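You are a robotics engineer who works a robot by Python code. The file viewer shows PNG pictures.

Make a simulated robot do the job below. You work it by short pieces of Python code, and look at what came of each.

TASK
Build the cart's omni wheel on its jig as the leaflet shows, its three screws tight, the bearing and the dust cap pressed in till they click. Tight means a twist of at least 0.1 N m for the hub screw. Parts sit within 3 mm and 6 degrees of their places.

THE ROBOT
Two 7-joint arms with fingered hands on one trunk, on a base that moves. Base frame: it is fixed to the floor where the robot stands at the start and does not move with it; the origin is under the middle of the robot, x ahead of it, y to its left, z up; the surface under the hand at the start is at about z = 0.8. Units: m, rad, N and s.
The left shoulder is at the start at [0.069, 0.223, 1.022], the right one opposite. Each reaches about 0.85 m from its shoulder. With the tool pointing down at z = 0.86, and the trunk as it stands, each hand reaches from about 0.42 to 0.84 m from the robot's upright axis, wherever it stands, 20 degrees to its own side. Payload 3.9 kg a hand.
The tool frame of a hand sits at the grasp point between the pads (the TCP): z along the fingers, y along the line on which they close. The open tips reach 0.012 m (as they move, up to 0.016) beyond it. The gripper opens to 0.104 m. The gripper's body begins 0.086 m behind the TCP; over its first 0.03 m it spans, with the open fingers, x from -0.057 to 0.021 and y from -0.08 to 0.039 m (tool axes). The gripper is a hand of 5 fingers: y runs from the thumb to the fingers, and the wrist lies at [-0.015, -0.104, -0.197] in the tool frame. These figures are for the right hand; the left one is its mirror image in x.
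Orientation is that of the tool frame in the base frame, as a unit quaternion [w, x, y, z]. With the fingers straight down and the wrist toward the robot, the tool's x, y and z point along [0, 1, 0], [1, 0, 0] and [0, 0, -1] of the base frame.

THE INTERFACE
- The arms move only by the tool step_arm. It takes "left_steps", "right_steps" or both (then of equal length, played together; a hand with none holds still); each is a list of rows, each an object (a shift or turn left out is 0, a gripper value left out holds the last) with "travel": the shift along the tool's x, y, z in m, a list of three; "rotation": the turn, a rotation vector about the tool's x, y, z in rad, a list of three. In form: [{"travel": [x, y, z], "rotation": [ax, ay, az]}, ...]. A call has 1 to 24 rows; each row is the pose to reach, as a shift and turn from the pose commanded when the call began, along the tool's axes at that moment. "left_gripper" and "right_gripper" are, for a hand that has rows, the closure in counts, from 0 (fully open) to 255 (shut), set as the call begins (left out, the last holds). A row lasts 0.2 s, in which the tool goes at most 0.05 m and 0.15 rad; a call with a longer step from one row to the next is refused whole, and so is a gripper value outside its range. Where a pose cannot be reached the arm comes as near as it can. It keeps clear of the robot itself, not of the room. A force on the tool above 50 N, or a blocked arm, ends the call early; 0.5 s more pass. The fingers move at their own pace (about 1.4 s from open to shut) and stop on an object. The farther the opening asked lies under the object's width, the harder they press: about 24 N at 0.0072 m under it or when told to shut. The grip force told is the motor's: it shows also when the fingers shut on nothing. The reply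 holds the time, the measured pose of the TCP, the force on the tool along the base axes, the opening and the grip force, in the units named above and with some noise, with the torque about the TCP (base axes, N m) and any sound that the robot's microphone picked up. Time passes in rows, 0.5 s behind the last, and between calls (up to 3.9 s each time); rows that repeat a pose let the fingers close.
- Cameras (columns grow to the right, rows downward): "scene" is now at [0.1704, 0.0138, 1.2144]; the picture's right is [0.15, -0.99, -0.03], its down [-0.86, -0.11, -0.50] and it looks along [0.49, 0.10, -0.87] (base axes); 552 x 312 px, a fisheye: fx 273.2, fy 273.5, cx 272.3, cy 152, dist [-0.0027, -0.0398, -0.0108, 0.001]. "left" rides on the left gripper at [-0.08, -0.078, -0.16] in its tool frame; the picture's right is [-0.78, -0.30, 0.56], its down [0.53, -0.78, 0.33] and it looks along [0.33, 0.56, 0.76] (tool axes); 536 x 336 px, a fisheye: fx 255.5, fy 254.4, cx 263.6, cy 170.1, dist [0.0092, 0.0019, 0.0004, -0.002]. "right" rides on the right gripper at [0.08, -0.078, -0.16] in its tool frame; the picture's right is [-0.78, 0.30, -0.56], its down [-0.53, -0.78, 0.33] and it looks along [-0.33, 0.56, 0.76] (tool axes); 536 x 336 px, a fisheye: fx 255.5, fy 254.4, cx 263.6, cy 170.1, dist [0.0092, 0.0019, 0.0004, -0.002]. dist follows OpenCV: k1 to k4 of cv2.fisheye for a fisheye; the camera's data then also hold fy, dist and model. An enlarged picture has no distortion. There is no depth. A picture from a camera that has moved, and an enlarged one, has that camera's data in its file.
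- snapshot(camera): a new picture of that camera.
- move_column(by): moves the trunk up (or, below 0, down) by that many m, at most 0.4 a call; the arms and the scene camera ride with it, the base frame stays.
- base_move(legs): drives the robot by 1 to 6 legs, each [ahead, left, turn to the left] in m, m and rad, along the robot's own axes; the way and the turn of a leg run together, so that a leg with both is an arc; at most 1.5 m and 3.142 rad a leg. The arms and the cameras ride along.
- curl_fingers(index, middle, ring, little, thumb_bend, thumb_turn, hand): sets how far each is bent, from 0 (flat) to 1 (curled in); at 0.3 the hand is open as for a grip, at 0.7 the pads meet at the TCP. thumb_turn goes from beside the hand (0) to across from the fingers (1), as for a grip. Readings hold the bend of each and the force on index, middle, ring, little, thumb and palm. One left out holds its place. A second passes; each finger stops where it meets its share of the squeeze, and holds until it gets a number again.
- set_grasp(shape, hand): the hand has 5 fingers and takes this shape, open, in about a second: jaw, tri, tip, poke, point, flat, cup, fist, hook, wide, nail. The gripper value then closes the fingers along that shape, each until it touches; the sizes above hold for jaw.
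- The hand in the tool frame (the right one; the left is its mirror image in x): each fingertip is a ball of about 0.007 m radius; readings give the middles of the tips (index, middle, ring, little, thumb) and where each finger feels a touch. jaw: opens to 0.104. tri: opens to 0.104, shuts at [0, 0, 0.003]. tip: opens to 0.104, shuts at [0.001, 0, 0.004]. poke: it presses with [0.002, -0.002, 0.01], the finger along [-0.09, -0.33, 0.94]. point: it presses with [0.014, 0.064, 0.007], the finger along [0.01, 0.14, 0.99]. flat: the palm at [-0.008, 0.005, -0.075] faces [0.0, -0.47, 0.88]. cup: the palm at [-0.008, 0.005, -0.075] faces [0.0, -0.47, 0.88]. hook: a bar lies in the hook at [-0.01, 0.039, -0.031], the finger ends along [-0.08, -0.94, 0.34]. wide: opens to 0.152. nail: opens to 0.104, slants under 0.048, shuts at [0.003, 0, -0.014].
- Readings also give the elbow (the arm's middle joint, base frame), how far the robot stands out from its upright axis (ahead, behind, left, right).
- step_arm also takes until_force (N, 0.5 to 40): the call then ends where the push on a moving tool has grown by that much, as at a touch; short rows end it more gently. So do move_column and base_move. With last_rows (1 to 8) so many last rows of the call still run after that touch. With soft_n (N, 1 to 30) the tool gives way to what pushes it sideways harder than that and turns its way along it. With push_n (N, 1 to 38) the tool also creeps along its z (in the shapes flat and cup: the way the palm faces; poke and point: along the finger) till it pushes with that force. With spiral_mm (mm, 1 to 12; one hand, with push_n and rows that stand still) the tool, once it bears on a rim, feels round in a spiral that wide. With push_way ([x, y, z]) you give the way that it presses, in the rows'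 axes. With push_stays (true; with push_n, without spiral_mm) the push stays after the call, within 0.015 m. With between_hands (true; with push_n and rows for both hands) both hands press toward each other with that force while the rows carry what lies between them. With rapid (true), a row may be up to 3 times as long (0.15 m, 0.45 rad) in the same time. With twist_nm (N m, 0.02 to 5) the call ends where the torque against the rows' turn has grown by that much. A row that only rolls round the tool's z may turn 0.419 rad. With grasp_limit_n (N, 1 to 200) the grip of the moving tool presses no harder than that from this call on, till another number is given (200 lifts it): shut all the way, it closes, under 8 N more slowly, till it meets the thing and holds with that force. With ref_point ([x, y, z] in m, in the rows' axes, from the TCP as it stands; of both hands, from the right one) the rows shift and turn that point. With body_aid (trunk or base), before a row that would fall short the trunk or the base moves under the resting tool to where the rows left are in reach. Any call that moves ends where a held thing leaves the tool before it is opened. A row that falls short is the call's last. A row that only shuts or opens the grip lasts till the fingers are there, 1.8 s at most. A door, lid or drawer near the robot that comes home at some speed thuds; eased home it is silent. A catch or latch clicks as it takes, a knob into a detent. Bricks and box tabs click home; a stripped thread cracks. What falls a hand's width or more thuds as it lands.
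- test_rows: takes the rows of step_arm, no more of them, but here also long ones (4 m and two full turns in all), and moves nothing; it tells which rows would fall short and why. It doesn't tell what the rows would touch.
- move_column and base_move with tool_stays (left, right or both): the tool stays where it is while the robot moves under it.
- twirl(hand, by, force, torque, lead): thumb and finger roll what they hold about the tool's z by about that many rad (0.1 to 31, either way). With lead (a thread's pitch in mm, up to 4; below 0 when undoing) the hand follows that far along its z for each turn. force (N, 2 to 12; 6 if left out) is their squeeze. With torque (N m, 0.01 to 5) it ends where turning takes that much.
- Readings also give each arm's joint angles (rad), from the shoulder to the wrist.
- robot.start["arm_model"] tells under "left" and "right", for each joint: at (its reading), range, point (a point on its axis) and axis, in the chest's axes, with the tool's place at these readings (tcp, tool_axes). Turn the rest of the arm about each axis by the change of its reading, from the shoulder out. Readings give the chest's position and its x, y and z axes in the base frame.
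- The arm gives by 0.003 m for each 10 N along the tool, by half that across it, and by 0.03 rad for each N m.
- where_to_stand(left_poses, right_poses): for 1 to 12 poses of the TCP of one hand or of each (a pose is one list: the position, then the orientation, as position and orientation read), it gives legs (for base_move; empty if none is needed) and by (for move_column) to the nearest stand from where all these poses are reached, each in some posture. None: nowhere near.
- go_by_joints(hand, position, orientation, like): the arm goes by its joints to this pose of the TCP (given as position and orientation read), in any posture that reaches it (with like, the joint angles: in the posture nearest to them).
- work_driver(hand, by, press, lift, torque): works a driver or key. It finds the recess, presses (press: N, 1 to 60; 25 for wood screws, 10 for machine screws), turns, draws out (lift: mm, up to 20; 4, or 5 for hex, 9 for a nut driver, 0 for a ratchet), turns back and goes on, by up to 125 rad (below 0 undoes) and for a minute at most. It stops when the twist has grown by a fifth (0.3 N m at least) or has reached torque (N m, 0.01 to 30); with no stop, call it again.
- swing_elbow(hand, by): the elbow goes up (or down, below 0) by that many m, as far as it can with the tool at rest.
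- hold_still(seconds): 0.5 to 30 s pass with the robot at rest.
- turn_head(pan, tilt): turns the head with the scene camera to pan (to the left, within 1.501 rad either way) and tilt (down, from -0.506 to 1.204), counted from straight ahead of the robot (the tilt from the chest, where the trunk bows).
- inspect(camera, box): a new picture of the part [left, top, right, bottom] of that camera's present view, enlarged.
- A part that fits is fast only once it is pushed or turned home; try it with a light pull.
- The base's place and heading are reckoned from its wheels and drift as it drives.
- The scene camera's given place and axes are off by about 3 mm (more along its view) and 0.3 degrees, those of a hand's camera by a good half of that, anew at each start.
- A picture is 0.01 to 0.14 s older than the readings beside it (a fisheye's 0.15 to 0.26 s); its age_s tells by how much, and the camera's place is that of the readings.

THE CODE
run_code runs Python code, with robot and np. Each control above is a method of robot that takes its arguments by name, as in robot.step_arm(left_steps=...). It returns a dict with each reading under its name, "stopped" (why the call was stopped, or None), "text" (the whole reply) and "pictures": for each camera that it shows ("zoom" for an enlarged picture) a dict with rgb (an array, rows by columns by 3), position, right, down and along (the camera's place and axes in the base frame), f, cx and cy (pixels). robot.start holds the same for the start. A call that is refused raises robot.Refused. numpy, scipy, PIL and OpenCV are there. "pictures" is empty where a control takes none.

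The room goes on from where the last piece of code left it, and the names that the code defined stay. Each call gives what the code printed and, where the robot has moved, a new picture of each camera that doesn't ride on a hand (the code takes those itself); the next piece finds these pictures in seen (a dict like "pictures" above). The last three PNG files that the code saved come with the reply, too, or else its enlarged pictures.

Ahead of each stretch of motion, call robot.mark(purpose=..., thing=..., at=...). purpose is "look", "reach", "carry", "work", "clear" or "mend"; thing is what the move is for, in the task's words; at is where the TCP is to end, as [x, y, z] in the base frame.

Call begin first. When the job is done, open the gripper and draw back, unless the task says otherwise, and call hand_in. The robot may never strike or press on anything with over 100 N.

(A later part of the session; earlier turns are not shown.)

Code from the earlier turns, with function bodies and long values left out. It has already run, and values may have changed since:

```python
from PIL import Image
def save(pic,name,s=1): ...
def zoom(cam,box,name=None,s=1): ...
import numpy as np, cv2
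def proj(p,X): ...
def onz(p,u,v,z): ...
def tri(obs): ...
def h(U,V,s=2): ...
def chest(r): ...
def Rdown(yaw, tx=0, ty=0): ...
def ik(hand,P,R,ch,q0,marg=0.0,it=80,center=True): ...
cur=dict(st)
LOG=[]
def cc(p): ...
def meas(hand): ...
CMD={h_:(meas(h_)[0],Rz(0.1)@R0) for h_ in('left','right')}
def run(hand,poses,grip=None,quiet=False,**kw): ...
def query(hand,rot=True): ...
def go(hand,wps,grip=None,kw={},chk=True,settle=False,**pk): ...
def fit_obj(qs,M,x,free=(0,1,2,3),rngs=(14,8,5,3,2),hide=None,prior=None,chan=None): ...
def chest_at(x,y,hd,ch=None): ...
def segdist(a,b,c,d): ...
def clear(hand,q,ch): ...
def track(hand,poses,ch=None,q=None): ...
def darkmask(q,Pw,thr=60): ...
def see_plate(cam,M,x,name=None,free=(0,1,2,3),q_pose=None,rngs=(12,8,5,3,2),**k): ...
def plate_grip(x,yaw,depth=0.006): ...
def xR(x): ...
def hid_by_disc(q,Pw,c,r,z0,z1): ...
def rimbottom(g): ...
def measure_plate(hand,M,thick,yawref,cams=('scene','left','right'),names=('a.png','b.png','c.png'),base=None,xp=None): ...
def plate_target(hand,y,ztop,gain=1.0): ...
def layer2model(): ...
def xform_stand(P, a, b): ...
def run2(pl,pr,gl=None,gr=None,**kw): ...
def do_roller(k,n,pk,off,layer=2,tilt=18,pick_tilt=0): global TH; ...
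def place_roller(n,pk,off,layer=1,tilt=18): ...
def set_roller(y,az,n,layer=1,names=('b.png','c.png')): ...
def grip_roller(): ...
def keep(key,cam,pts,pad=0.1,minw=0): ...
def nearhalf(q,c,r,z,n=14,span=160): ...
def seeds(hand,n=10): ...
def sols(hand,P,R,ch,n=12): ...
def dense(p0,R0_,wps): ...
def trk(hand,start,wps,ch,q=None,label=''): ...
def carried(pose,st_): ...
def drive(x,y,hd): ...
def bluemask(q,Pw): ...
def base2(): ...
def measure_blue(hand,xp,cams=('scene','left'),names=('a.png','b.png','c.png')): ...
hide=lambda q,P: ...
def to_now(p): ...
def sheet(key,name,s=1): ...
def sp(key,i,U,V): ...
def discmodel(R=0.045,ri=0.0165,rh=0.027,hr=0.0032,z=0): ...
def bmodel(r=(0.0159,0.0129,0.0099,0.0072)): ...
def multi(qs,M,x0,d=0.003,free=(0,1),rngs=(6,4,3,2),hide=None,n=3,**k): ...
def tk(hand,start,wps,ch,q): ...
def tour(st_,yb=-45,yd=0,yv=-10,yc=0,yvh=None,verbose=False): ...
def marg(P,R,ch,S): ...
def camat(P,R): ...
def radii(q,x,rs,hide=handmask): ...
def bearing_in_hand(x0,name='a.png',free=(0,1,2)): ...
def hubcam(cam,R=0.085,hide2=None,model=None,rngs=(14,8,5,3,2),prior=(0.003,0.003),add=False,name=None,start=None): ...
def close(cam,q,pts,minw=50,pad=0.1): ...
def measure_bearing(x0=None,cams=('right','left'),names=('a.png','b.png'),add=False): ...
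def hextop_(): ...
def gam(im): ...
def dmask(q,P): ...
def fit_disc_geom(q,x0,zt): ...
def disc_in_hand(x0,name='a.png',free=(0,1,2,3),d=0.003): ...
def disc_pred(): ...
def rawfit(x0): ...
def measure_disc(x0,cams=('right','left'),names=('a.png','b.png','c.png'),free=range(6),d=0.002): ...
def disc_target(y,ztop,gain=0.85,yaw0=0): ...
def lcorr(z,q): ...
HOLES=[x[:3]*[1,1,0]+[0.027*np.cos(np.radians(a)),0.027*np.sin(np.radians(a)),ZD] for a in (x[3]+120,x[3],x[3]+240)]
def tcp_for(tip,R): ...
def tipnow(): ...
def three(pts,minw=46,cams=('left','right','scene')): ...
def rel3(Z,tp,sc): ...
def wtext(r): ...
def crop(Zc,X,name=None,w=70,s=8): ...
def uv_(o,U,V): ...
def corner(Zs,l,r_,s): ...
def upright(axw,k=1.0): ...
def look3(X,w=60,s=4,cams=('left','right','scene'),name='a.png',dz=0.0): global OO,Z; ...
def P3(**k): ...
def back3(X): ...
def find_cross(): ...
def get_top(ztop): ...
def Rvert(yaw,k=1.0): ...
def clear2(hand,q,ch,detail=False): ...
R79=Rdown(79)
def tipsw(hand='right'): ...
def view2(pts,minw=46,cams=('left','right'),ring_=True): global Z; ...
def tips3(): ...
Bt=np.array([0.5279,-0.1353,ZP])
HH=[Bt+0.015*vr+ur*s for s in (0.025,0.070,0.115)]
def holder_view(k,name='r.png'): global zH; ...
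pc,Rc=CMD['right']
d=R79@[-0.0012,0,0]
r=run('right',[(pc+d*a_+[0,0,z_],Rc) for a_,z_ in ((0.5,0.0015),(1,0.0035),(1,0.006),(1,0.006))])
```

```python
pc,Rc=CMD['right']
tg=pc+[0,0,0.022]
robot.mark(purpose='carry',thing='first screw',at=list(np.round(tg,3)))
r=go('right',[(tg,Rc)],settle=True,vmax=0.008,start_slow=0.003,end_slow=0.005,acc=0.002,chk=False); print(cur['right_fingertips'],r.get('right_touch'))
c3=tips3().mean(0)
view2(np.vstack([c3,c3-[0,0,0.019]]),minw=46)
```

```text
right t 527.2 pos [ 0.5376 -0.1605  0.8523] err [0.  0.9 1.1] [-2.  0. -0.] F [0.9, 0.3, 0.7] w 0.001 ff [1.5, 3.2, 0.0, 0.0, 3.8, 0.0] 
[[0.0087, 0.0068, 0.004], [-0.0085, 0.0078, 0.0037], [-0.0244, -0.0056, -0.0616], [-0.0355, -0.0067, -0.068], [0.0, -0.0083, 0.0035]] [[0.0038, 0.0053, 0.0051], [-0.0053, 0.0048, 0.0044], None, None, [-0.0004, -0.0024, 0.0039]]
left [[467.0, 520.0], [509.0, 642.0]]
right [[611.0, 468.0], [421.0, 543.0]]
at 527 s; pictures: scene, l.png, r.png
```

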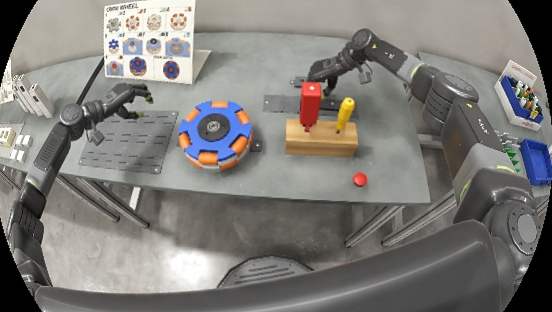

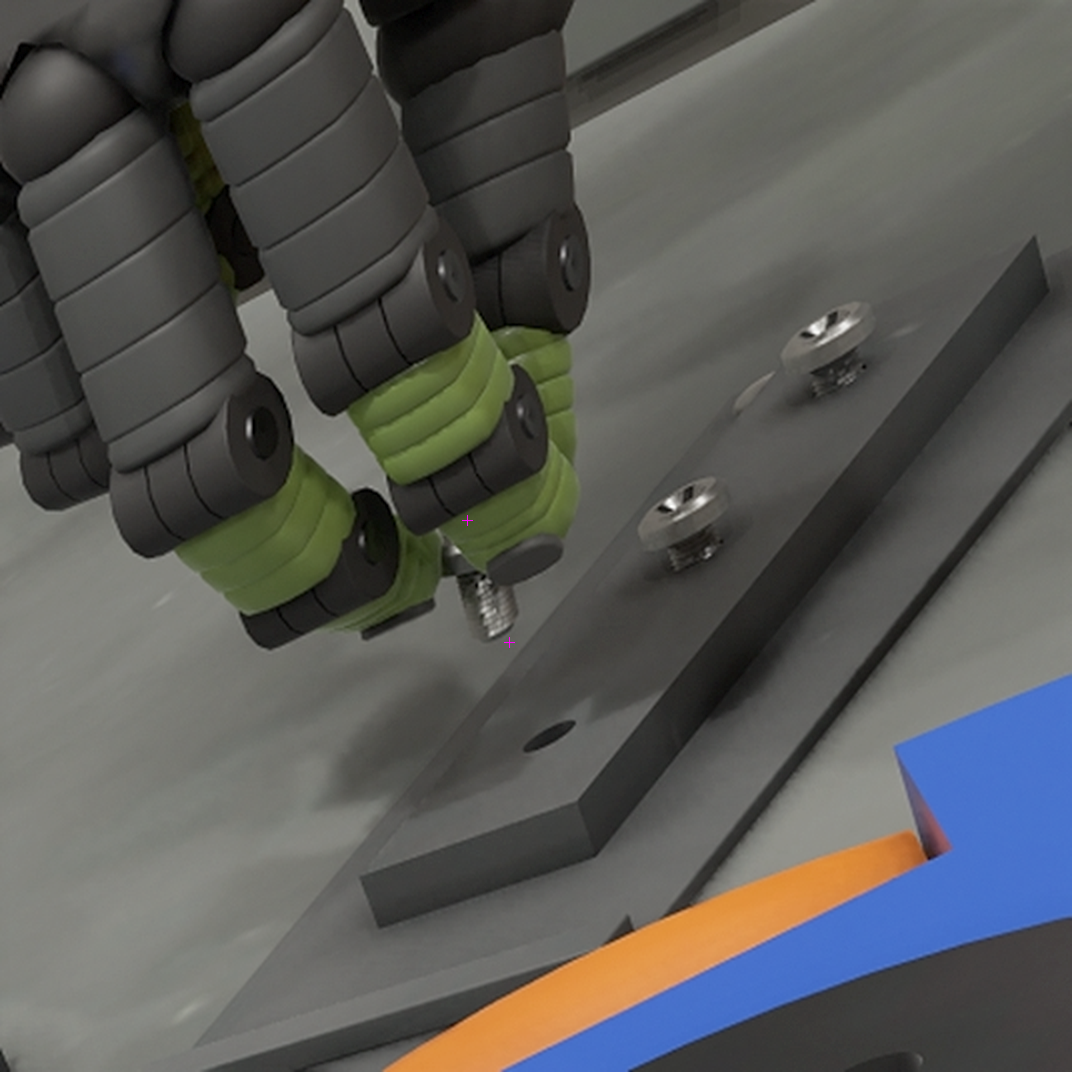

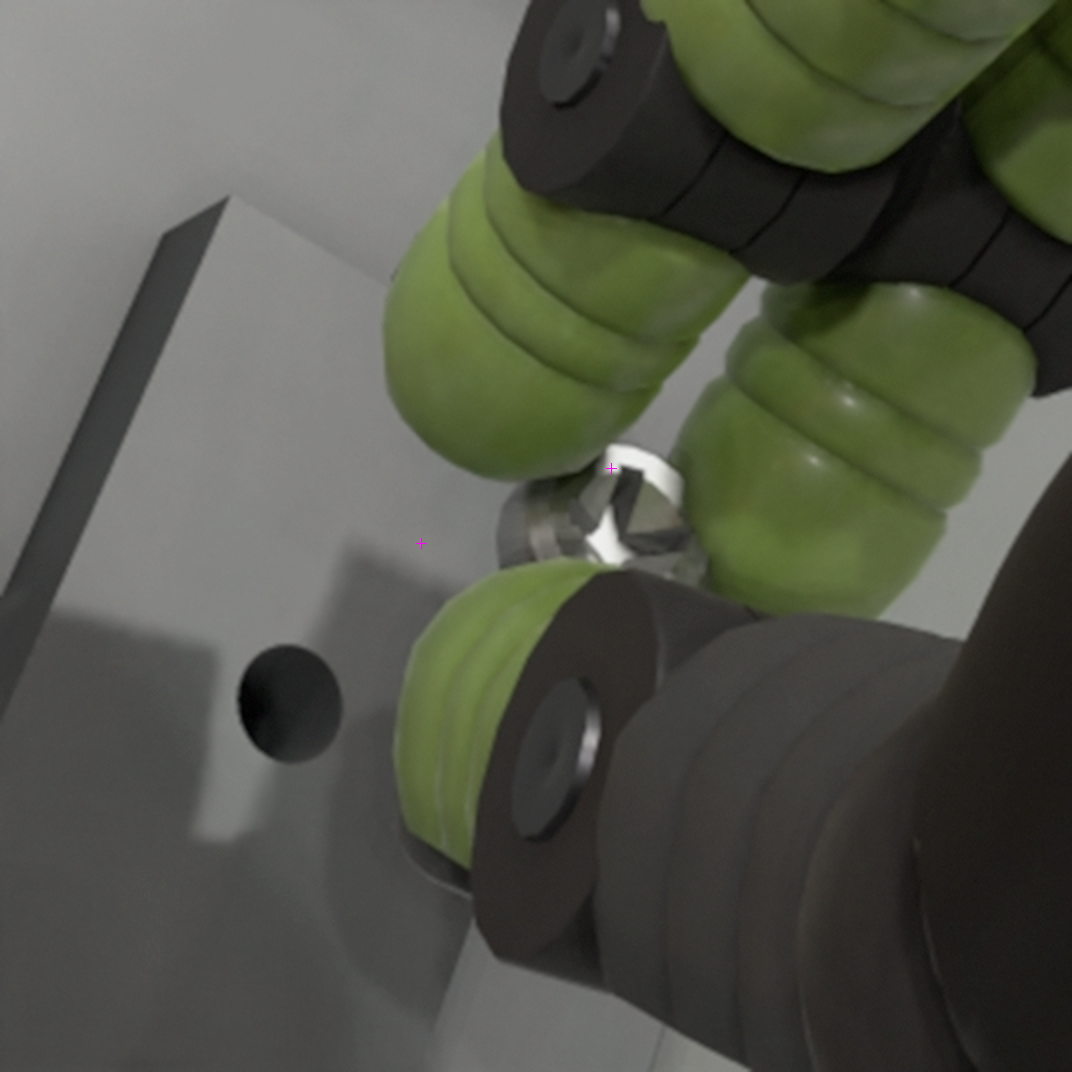

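```python
R95=Rdown(95); STIP=np.array([0,-0.001,0.019])
pc,Rc=CMD['right']
tg=HOLES[0]+[0,0,0.010]-R95@STIP
wps=[(np.array([0.545,-0.13,0.935]),R79,0.04),(np.array([0.50,0.08,0.955]),R95,0.06),(tg+[0,0,0.02],R95,0.015),(tg,R95)]
out=track('right',dense(pc,Rc,wps),chest(cur)); print([ (round(clear2('right',o[0],chest(cur))*1000)) for o in out], np.round(out[-1][0],2))
robot.mark(purpose='carry',thing='first screw',at=list(np.round(tg-[0,0,0.016],3)))
r=go('right',wps,settle=True,vmax=0.036,start_slow=0.008,end_slow=0.006,acc=0.007); print(cur['right_fingertips'],cur['right_joint angles'],clear2('right',np.array(cur['right_joint angles']),chest(cur),True))
def stip(): p,R=meas('right'); return p+R@STIP
ql=hubcam('left'); 
view2(np.vstack([stip(),HOLES[0]]),minw=46,cams=('left','right','scene'))
```

```text
[37, 55, 66, 59, 47, 40, 40, 46, 57, 70, 72, 70, 70, 72, 59] [ 1.31  0.2  -1.64  1.2  -1.34  0.85  2.39]
right t 531.5 pos [0.4131 0.1641 0.9154] err [ 0.  -1.1  0.1] [-4. -4. -1.] F [0.6, 0.2, 0.2] w 0.0 ff [0.0, 0.1, 0.0, 0.1, 0.0, 0.1] 
    ['heard: thud']
[[0.0077, 0.0048, 0.0031], [-0.009, 0.005, 0.0032], [-0.0244, -0.0056, -0.0616], [-0.0355, -0.0067, -0.068], [-0.0001, -0.0041, 0.0018]] [1.311, 0.211, -1.634, 1.218, -1.354, 0.846, 2.405] (np.float64(0.059983851666525465), 'fore')
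left hub fit 160 200 0.07 shift mm [ 0.42 -0.95 -0.28] rot mrad [-0.5 -0.2  0.9]
left [[431.0, 520.0], [466.0, 652.0]]
right [[564.0, 498.0], [477.0, 510.0]]
scene [[582.0, 579.0], [587.0, 615.0]]
at 531 s; pictures: scene, l.png, r.png, s.png
```

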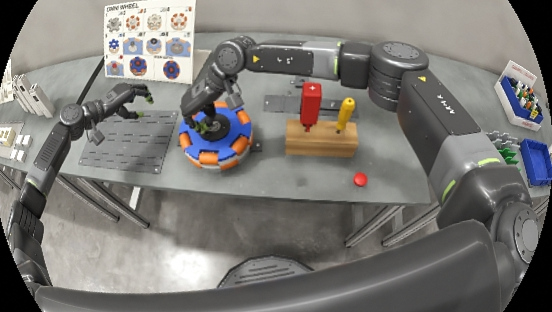

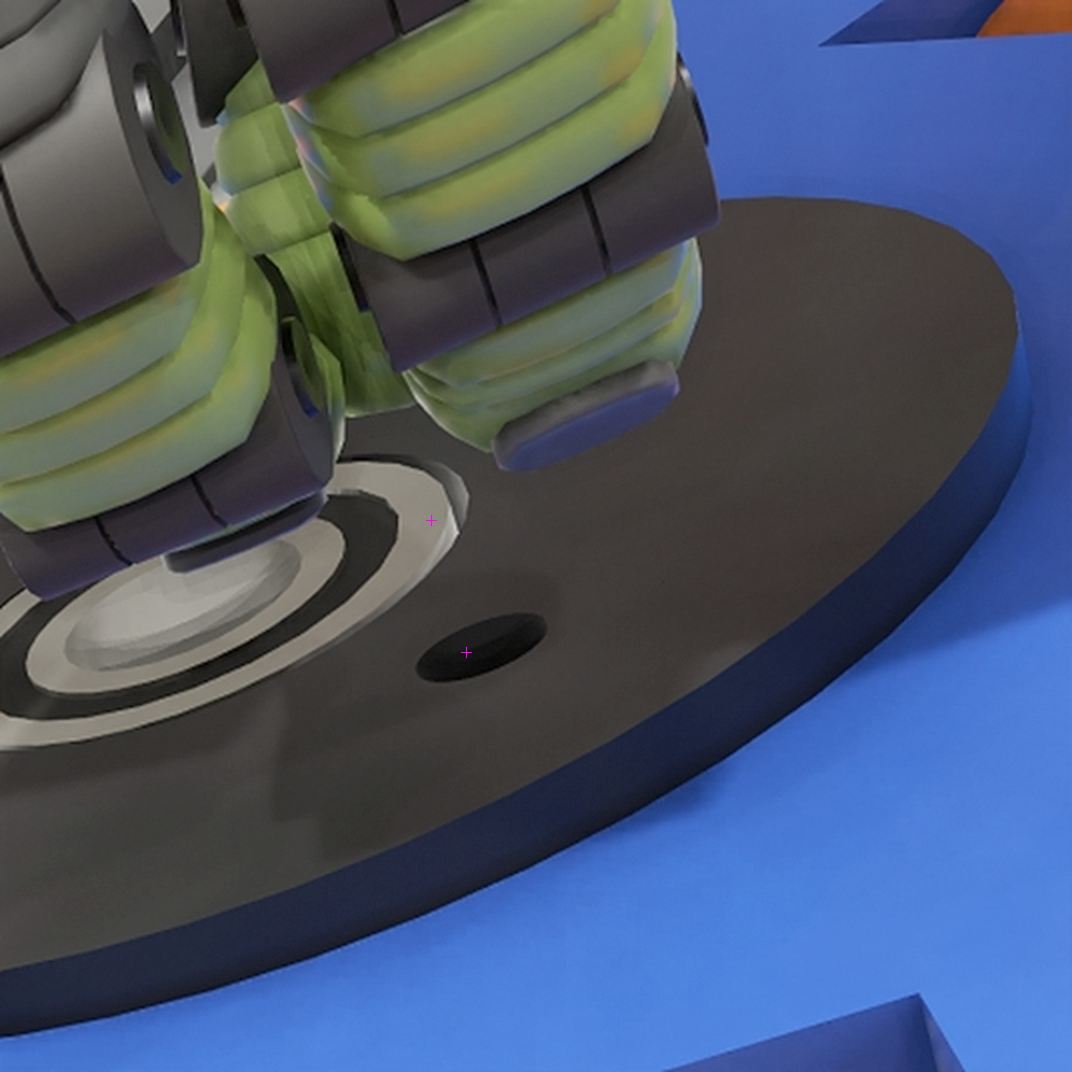

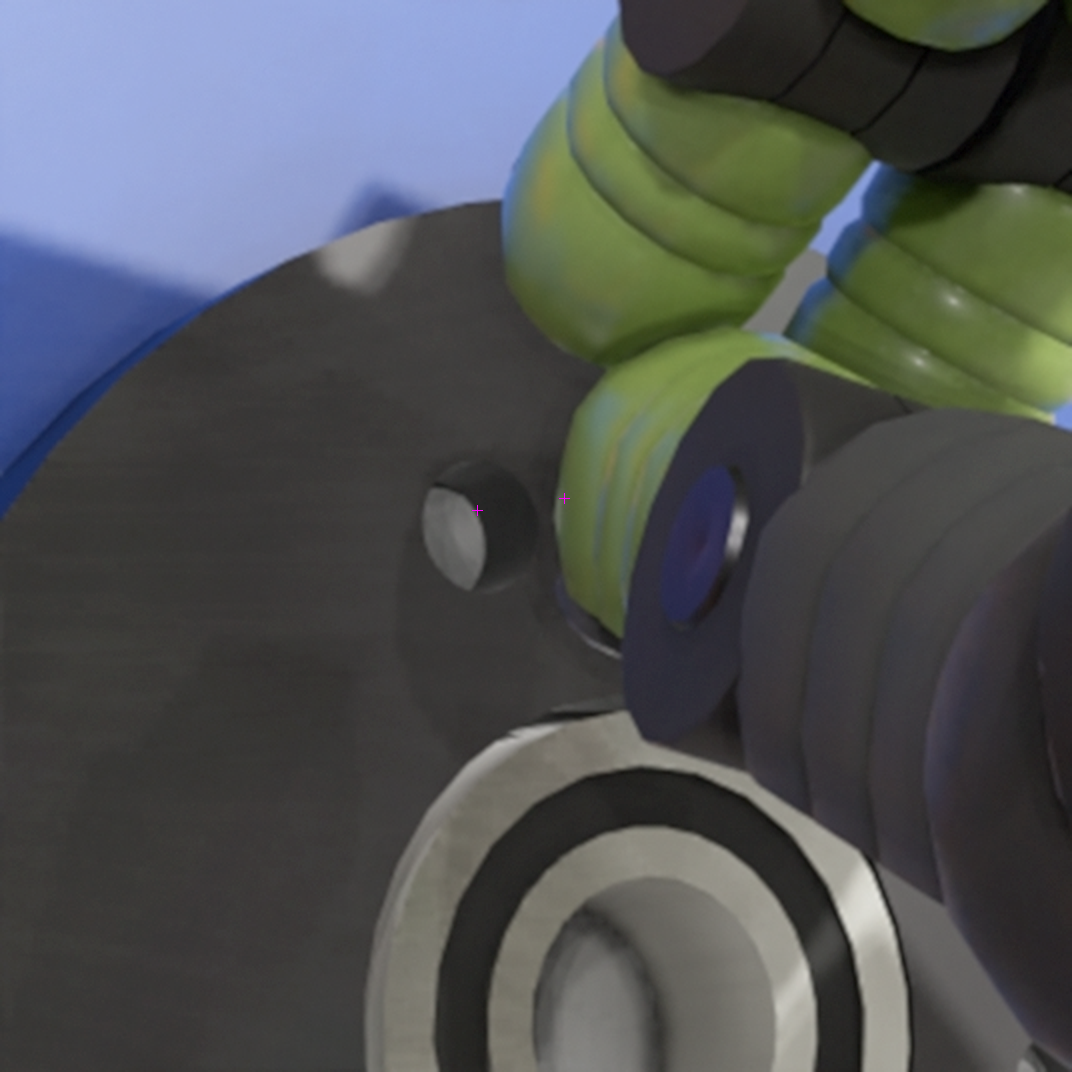

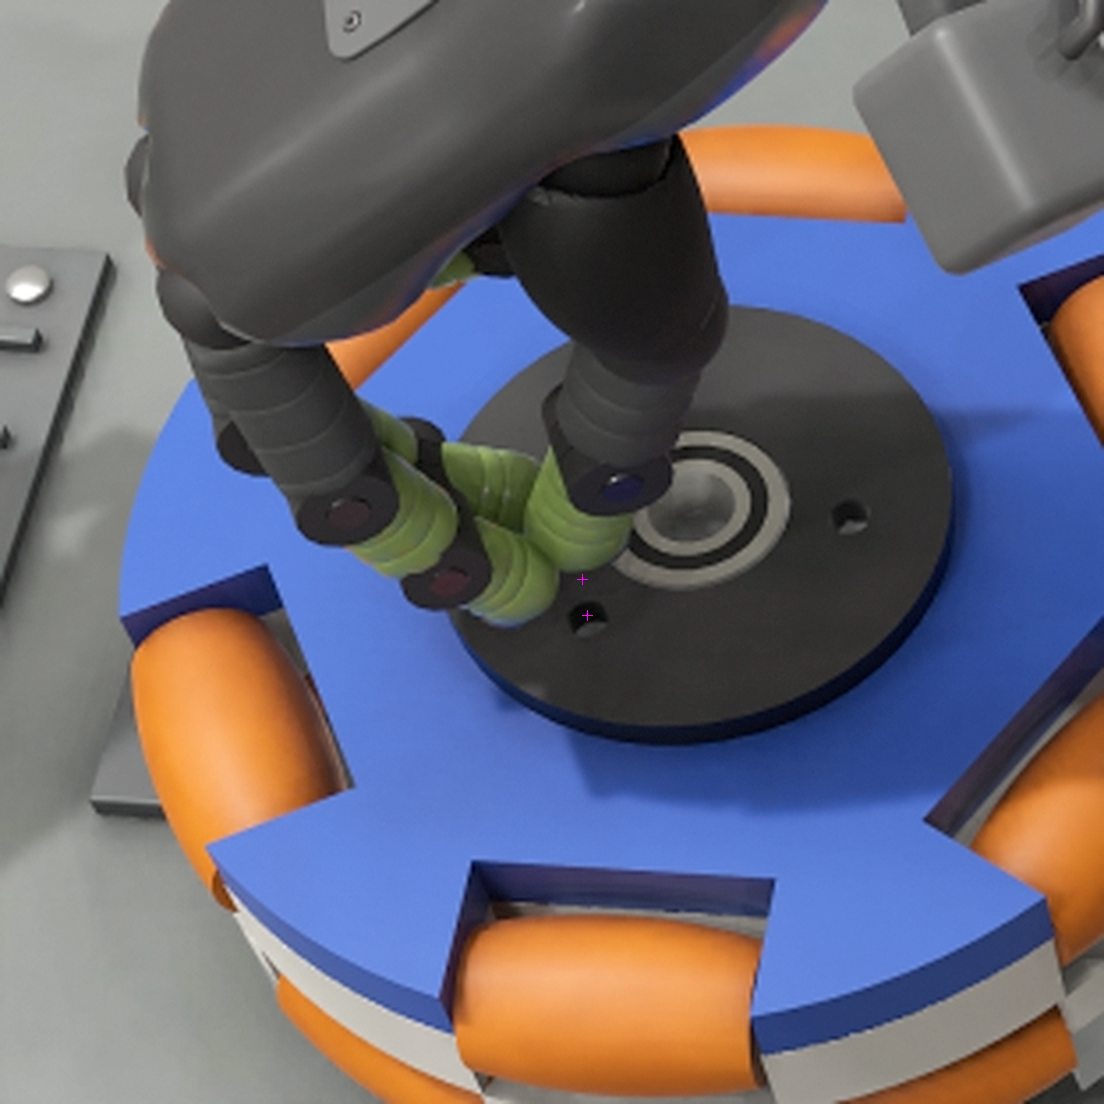

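```python
zoom('scene',[230,50,350,170],'a.png',2)
Ll=robot.snapshot(camera='left')['pictures']['left']; save(Ll,'l.png',2)
Rr=robot.snapshot(camera='right')['pictures']['right']; save(Rr,'r.png',2)
for L in LOG[-3:]: print(L.get('clock'),L.get('right_position'),L.get('right_finger forces'),L.get('heard'),L.get('stopped'))
```

```text
525.5 [0.5383, -0.1626, 0.8302] [1.9, 3.1, 0.1, 0.0, 3.9, 0.0] None None
527.2 [0.5376, -0.1605, 0.8523] [1.5, 3.2, 0.0, 0.0, 3.8, 0.0] None None
531.5 [0.4131, 0.1641, 0.9154] [0.0, 0.1, 0.0, 0.1, 0.0, 0.1] thud None
at 531 s; pictures: a.png, l.png, r.png
```

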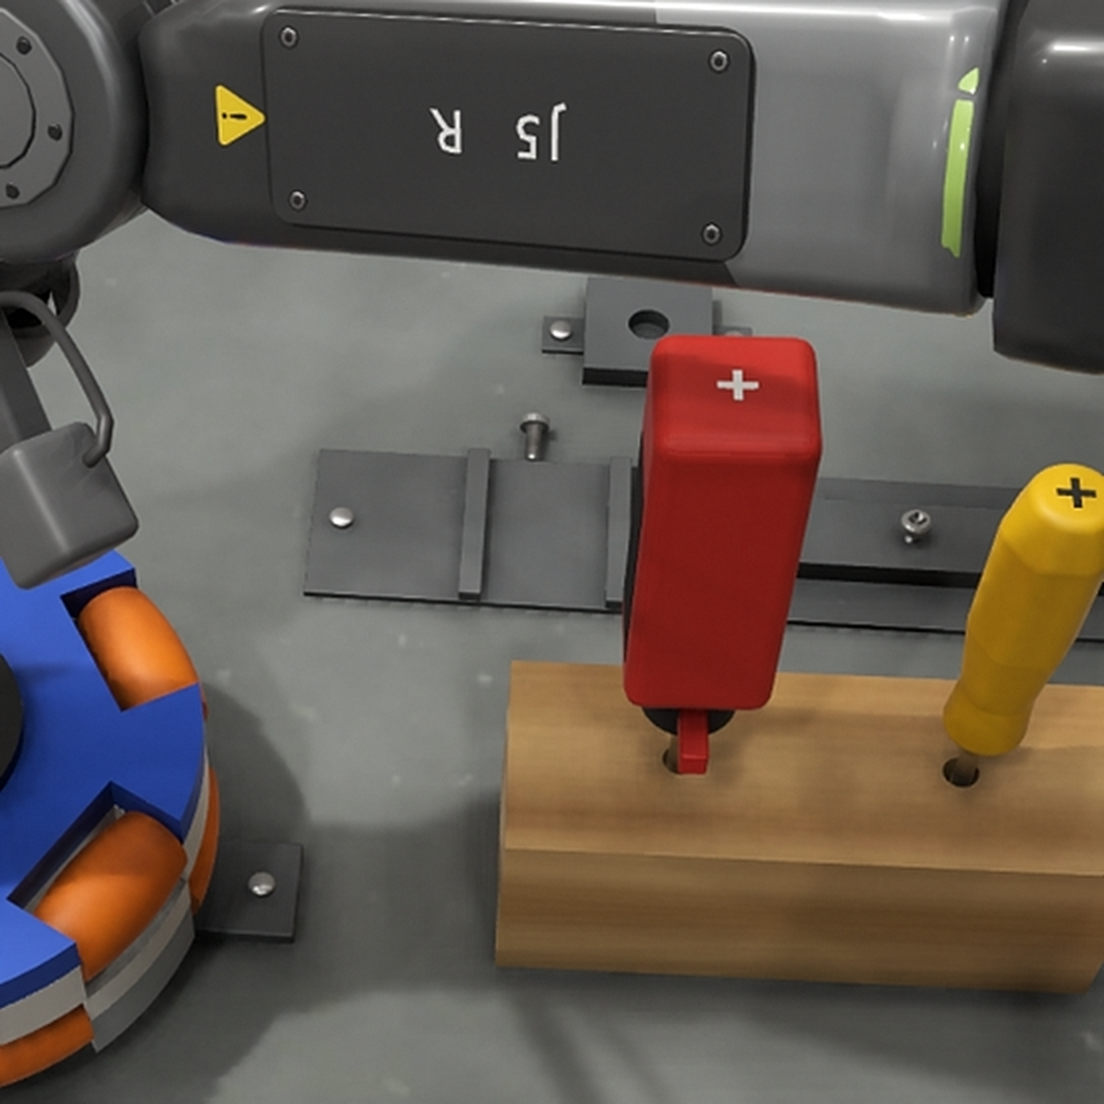

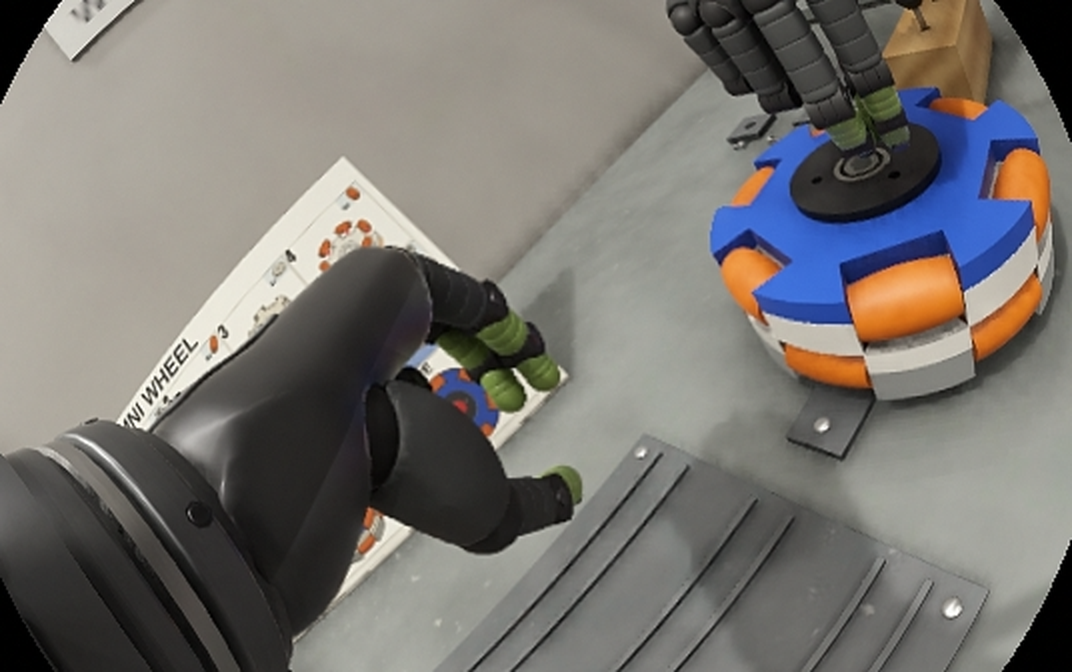

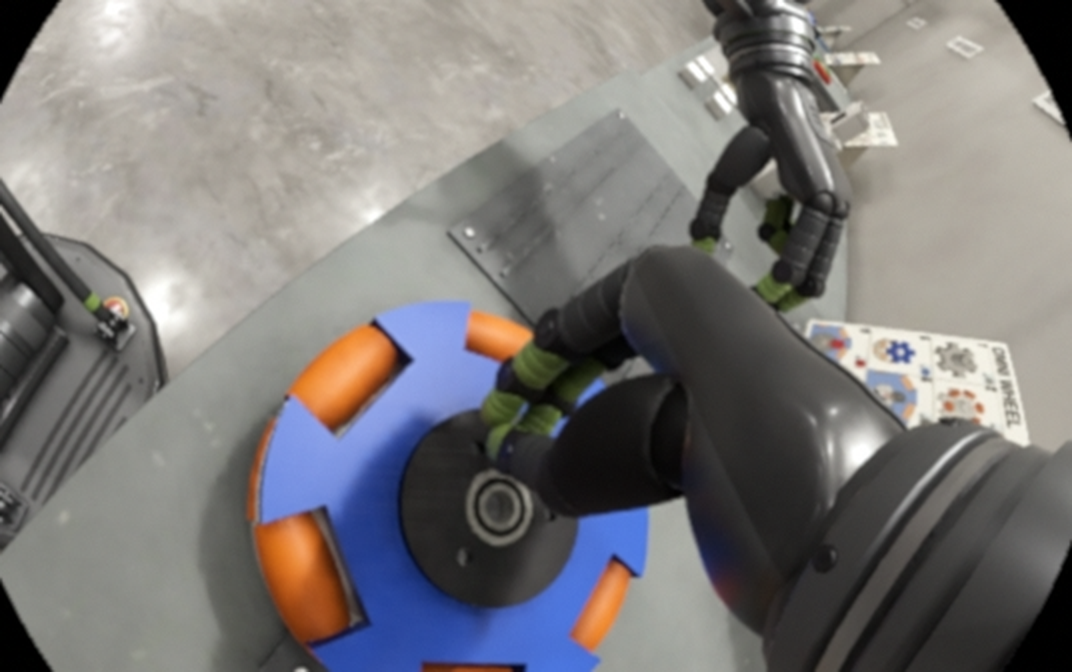

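```python
zs=zoom('scene',[270,74,316,120]); zs['cam']='scene'; save(zs,'s.png',2)
zl=zoom('left',[360,45,408,93]); zl['cam']='left'; save(zl,'l.png',2)
last=None
for L in LOG:
    b=L.get('robot x, y, heading'); c_=L.get('chest position')
    if b and (last is None or np.abs(np.array(b)-last).max()>0.01): print(L['clock'],b,c_,L.get('stands out')); last=np.array(b)
```

```text
3.4 [-0.001, -0.0029, 0.002] [-0.0283, 0.0032, 1.2543] [0.513, 0.319, 0.586, 0.376]
5.1 [-0.0487, 0.0597, 0.002] [-0.0787, 0.0655, 1.2537] [0.512, 0.32, 0.587, 0.374]
95.6 [0.0861, -0.0499, -0.001] [0.0596, -0.0456, 1.2539] [0.54, 0.319, 0.582, 0.376]
123.9 [-0.0248, 0.0871, -0.006] [-0.0478, 0.0877, 1.2575] [0.642, 0.316, 0.583, 0.328]
232.3 [0.1402, 0.0777, 0.248] [0.1147, 0.0684, 1.2576] [0.523, 0.317, 0.496, 0.579]
269.4 [-0.057, 0.0484, 0.079] [-0.0857, 0.047, 1.2587] [0.628, 0.316, 0.533, 0.428]
at 531 s; pictures: s.png, l.png
```

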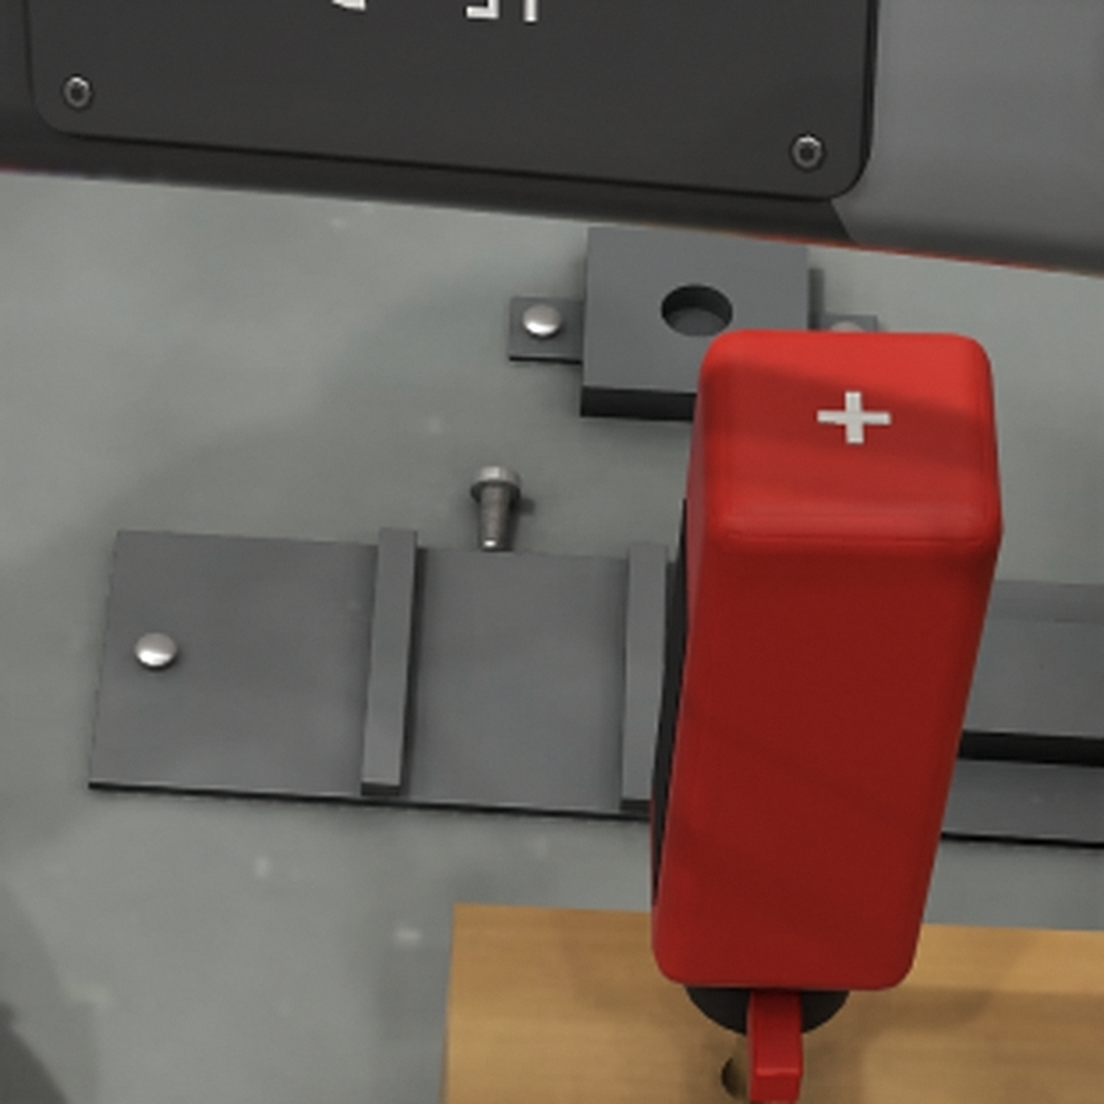

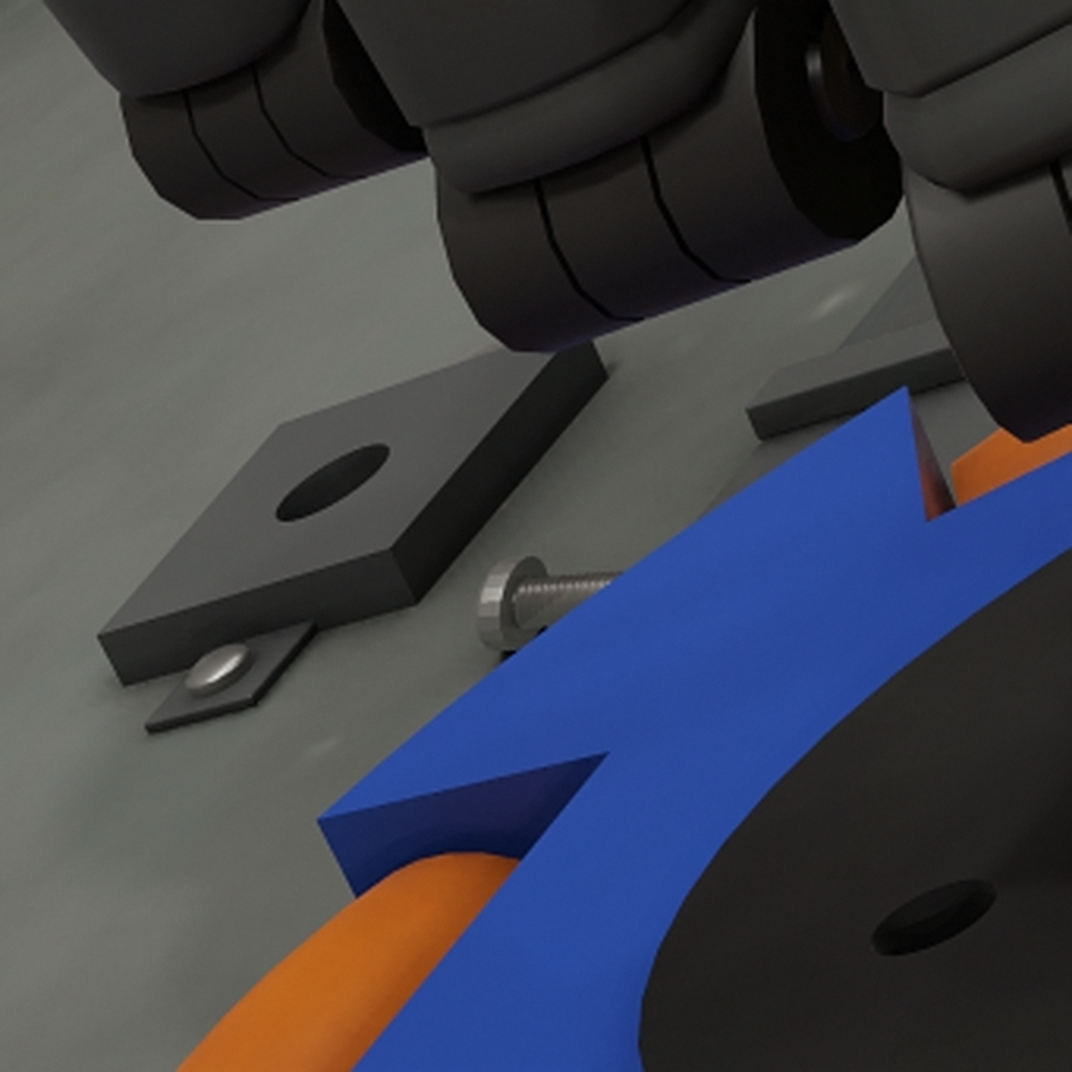

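```python
qs_=cc(zs); ql_=lcorr(zl,ql)
Hd,e=tri([(qs_,*h(496,484)),(ql_,*h(510,604))]); print('head',Hd,e)
Tp=onz(qs_,*h(492,546),0.8008+0.0025); print('tip',Tp,np.linalg.norm(Tp-Hd),np.degrees(np.arctan2(*(Tp-Hd)[[1,0]])))
for nm,uv,z_ in (('holder FL top',(583,387),0.8098),('holder FL bot',(581,415),0.8008),('tab',(509,358),0.802),('tray BL',(118,531),0.8038),('tray edge',(492,551),0.8038),('rib1',(398,530),0.809),('rib2',(648,546),0.809)): print(nm,onz(qs_,*h(*uv),z_))
FS=Hd.copy(); FYAW=np.degrees(np.arctan2(*(Tp-Hd)[[1,0]]))%360-90; print('yaw',FYAW)
q1=np.array(cur['right_joint angles']); bx,by,bh=cur['robot x, y, heading']
PN=np.array([0.0025,-0.001,-0.013])
for dx in (0,0.05,0.08,0.11,0.14):
  for dzc in (0,-0.08):
    ch=chest_at(bx+dx*np.cos(bh),by+dx*np.sin(bh),np.degrees(bh)); ch=(ch[0]+[0,0,dzc],ch[1]); s_=''
    for ty in (0,10,20):
        R_=Rdown(FYAW,0,ty); q,e,m=ik('right',FS+[0,0,0.002]-R_@PN,R_,ch,np.array([1.1,0.5,-1.4,0.6,-1.05,1.1,1.6]),marg=0.05,it=30,center=False)
        c_,nm=clear2('right',q,ch,True); s_+=' | ty%d e%.3f q4 %.2f c%.0f %s'%(ty,e,q[3],c_*1000,nm)
    print(dx,dzc,s_)
print(Rdown(FYAW,0,20)[:,2])
```

```text
head [ 0.6047 -0.0828  0.8051] [np.float64(0.17209668443330883), np.float64(0.17209668443320353)]
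tip [ 0.5895 -0.0798  0.8033] 0.015623409682247649 168.8520104602647
holder FL top [ 0.626  -0.1043  0.8098]
holder FL bot [ 0.6266 -0.1047  0.8008]
tab [ 0.6437 -0.0915  0.802 ]
tray BL [ 0.6018 -0.0023  0.8038]
tray edge [ 0.5877 -0.0795  0.8038]
rib1 [ 0.5909 -0.0599  0.809 ]
rib2 [ 0.5808 -0.111   0.809 ]
yaw 78.8520104602647
0 0  | ty0 e0.055 q4 0.08 c10 fore | ty10 e0.082 q4 0.08 c11 cam | ty20 e0.107 q4 0.08 c14 cam
0 -0.08  | ty0 e0.027 q4 0.08 c-4 fore | ty10 e0.055 q4 0.08 c-3 fore | ty20 e0.082 q4 0.08 c-2 fore
0.05 0  | ty0 e0.079 q4 0.08 c6 fore | ty10 e0.039 q4 0.08 c28 fore | ty20 e0.067 q4 0.08 c30 fore
0.05 -0.08  | ty0 e0.000 q4 0.63 c18 fore | ty10 e0.019 q4 0.08 c8 fore | ty20 e0.040 q4 0.08 c6 fore
0.08 0  | ty0 e0.000 q4 0.60 c39 fore | ty10 e0.014 q4 0.08 c32 fore | ty20 e0.042 q4 0.08 c34 fore
0.08 -0.08  | ty0 e0.000 q4 0.91 c40 fore | ty10 e0.000 q4 0.59 c26 fore | ty20 e0.015 q4 0.08 c11 fore
0.11 0  | ty0 e0.000 q4 0.88 c55 fore | ty10 e0.000 q4 0.54 c48 fore | ty20 e0.018 q4 0.08 c37 fore
0.11 -0.08  | ty0 e0.000 q4 1.12 c56 fore | ty10 e0.000 q4 0.88 c51 fore | ty20 e0.000 q4 0.53 c29 fore
0.14 0  | ty0 e0.000 q4 1.08 c62 cam | ty10 e0.000 q4 0.84 c68 fore | ty20 e0.000 q4 0.44 c54 fore
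0.14 -0.08  | ty0 e0.000 q4 1.29 c62 cam | ty10 e0.000 q4 1.10 c71 fore | ty20 e0.000 q4 0.85 c59 fore
[-0.3356  0.0661 -0.9397]
at 531 s; pictures: none, as the robot has not moved
```

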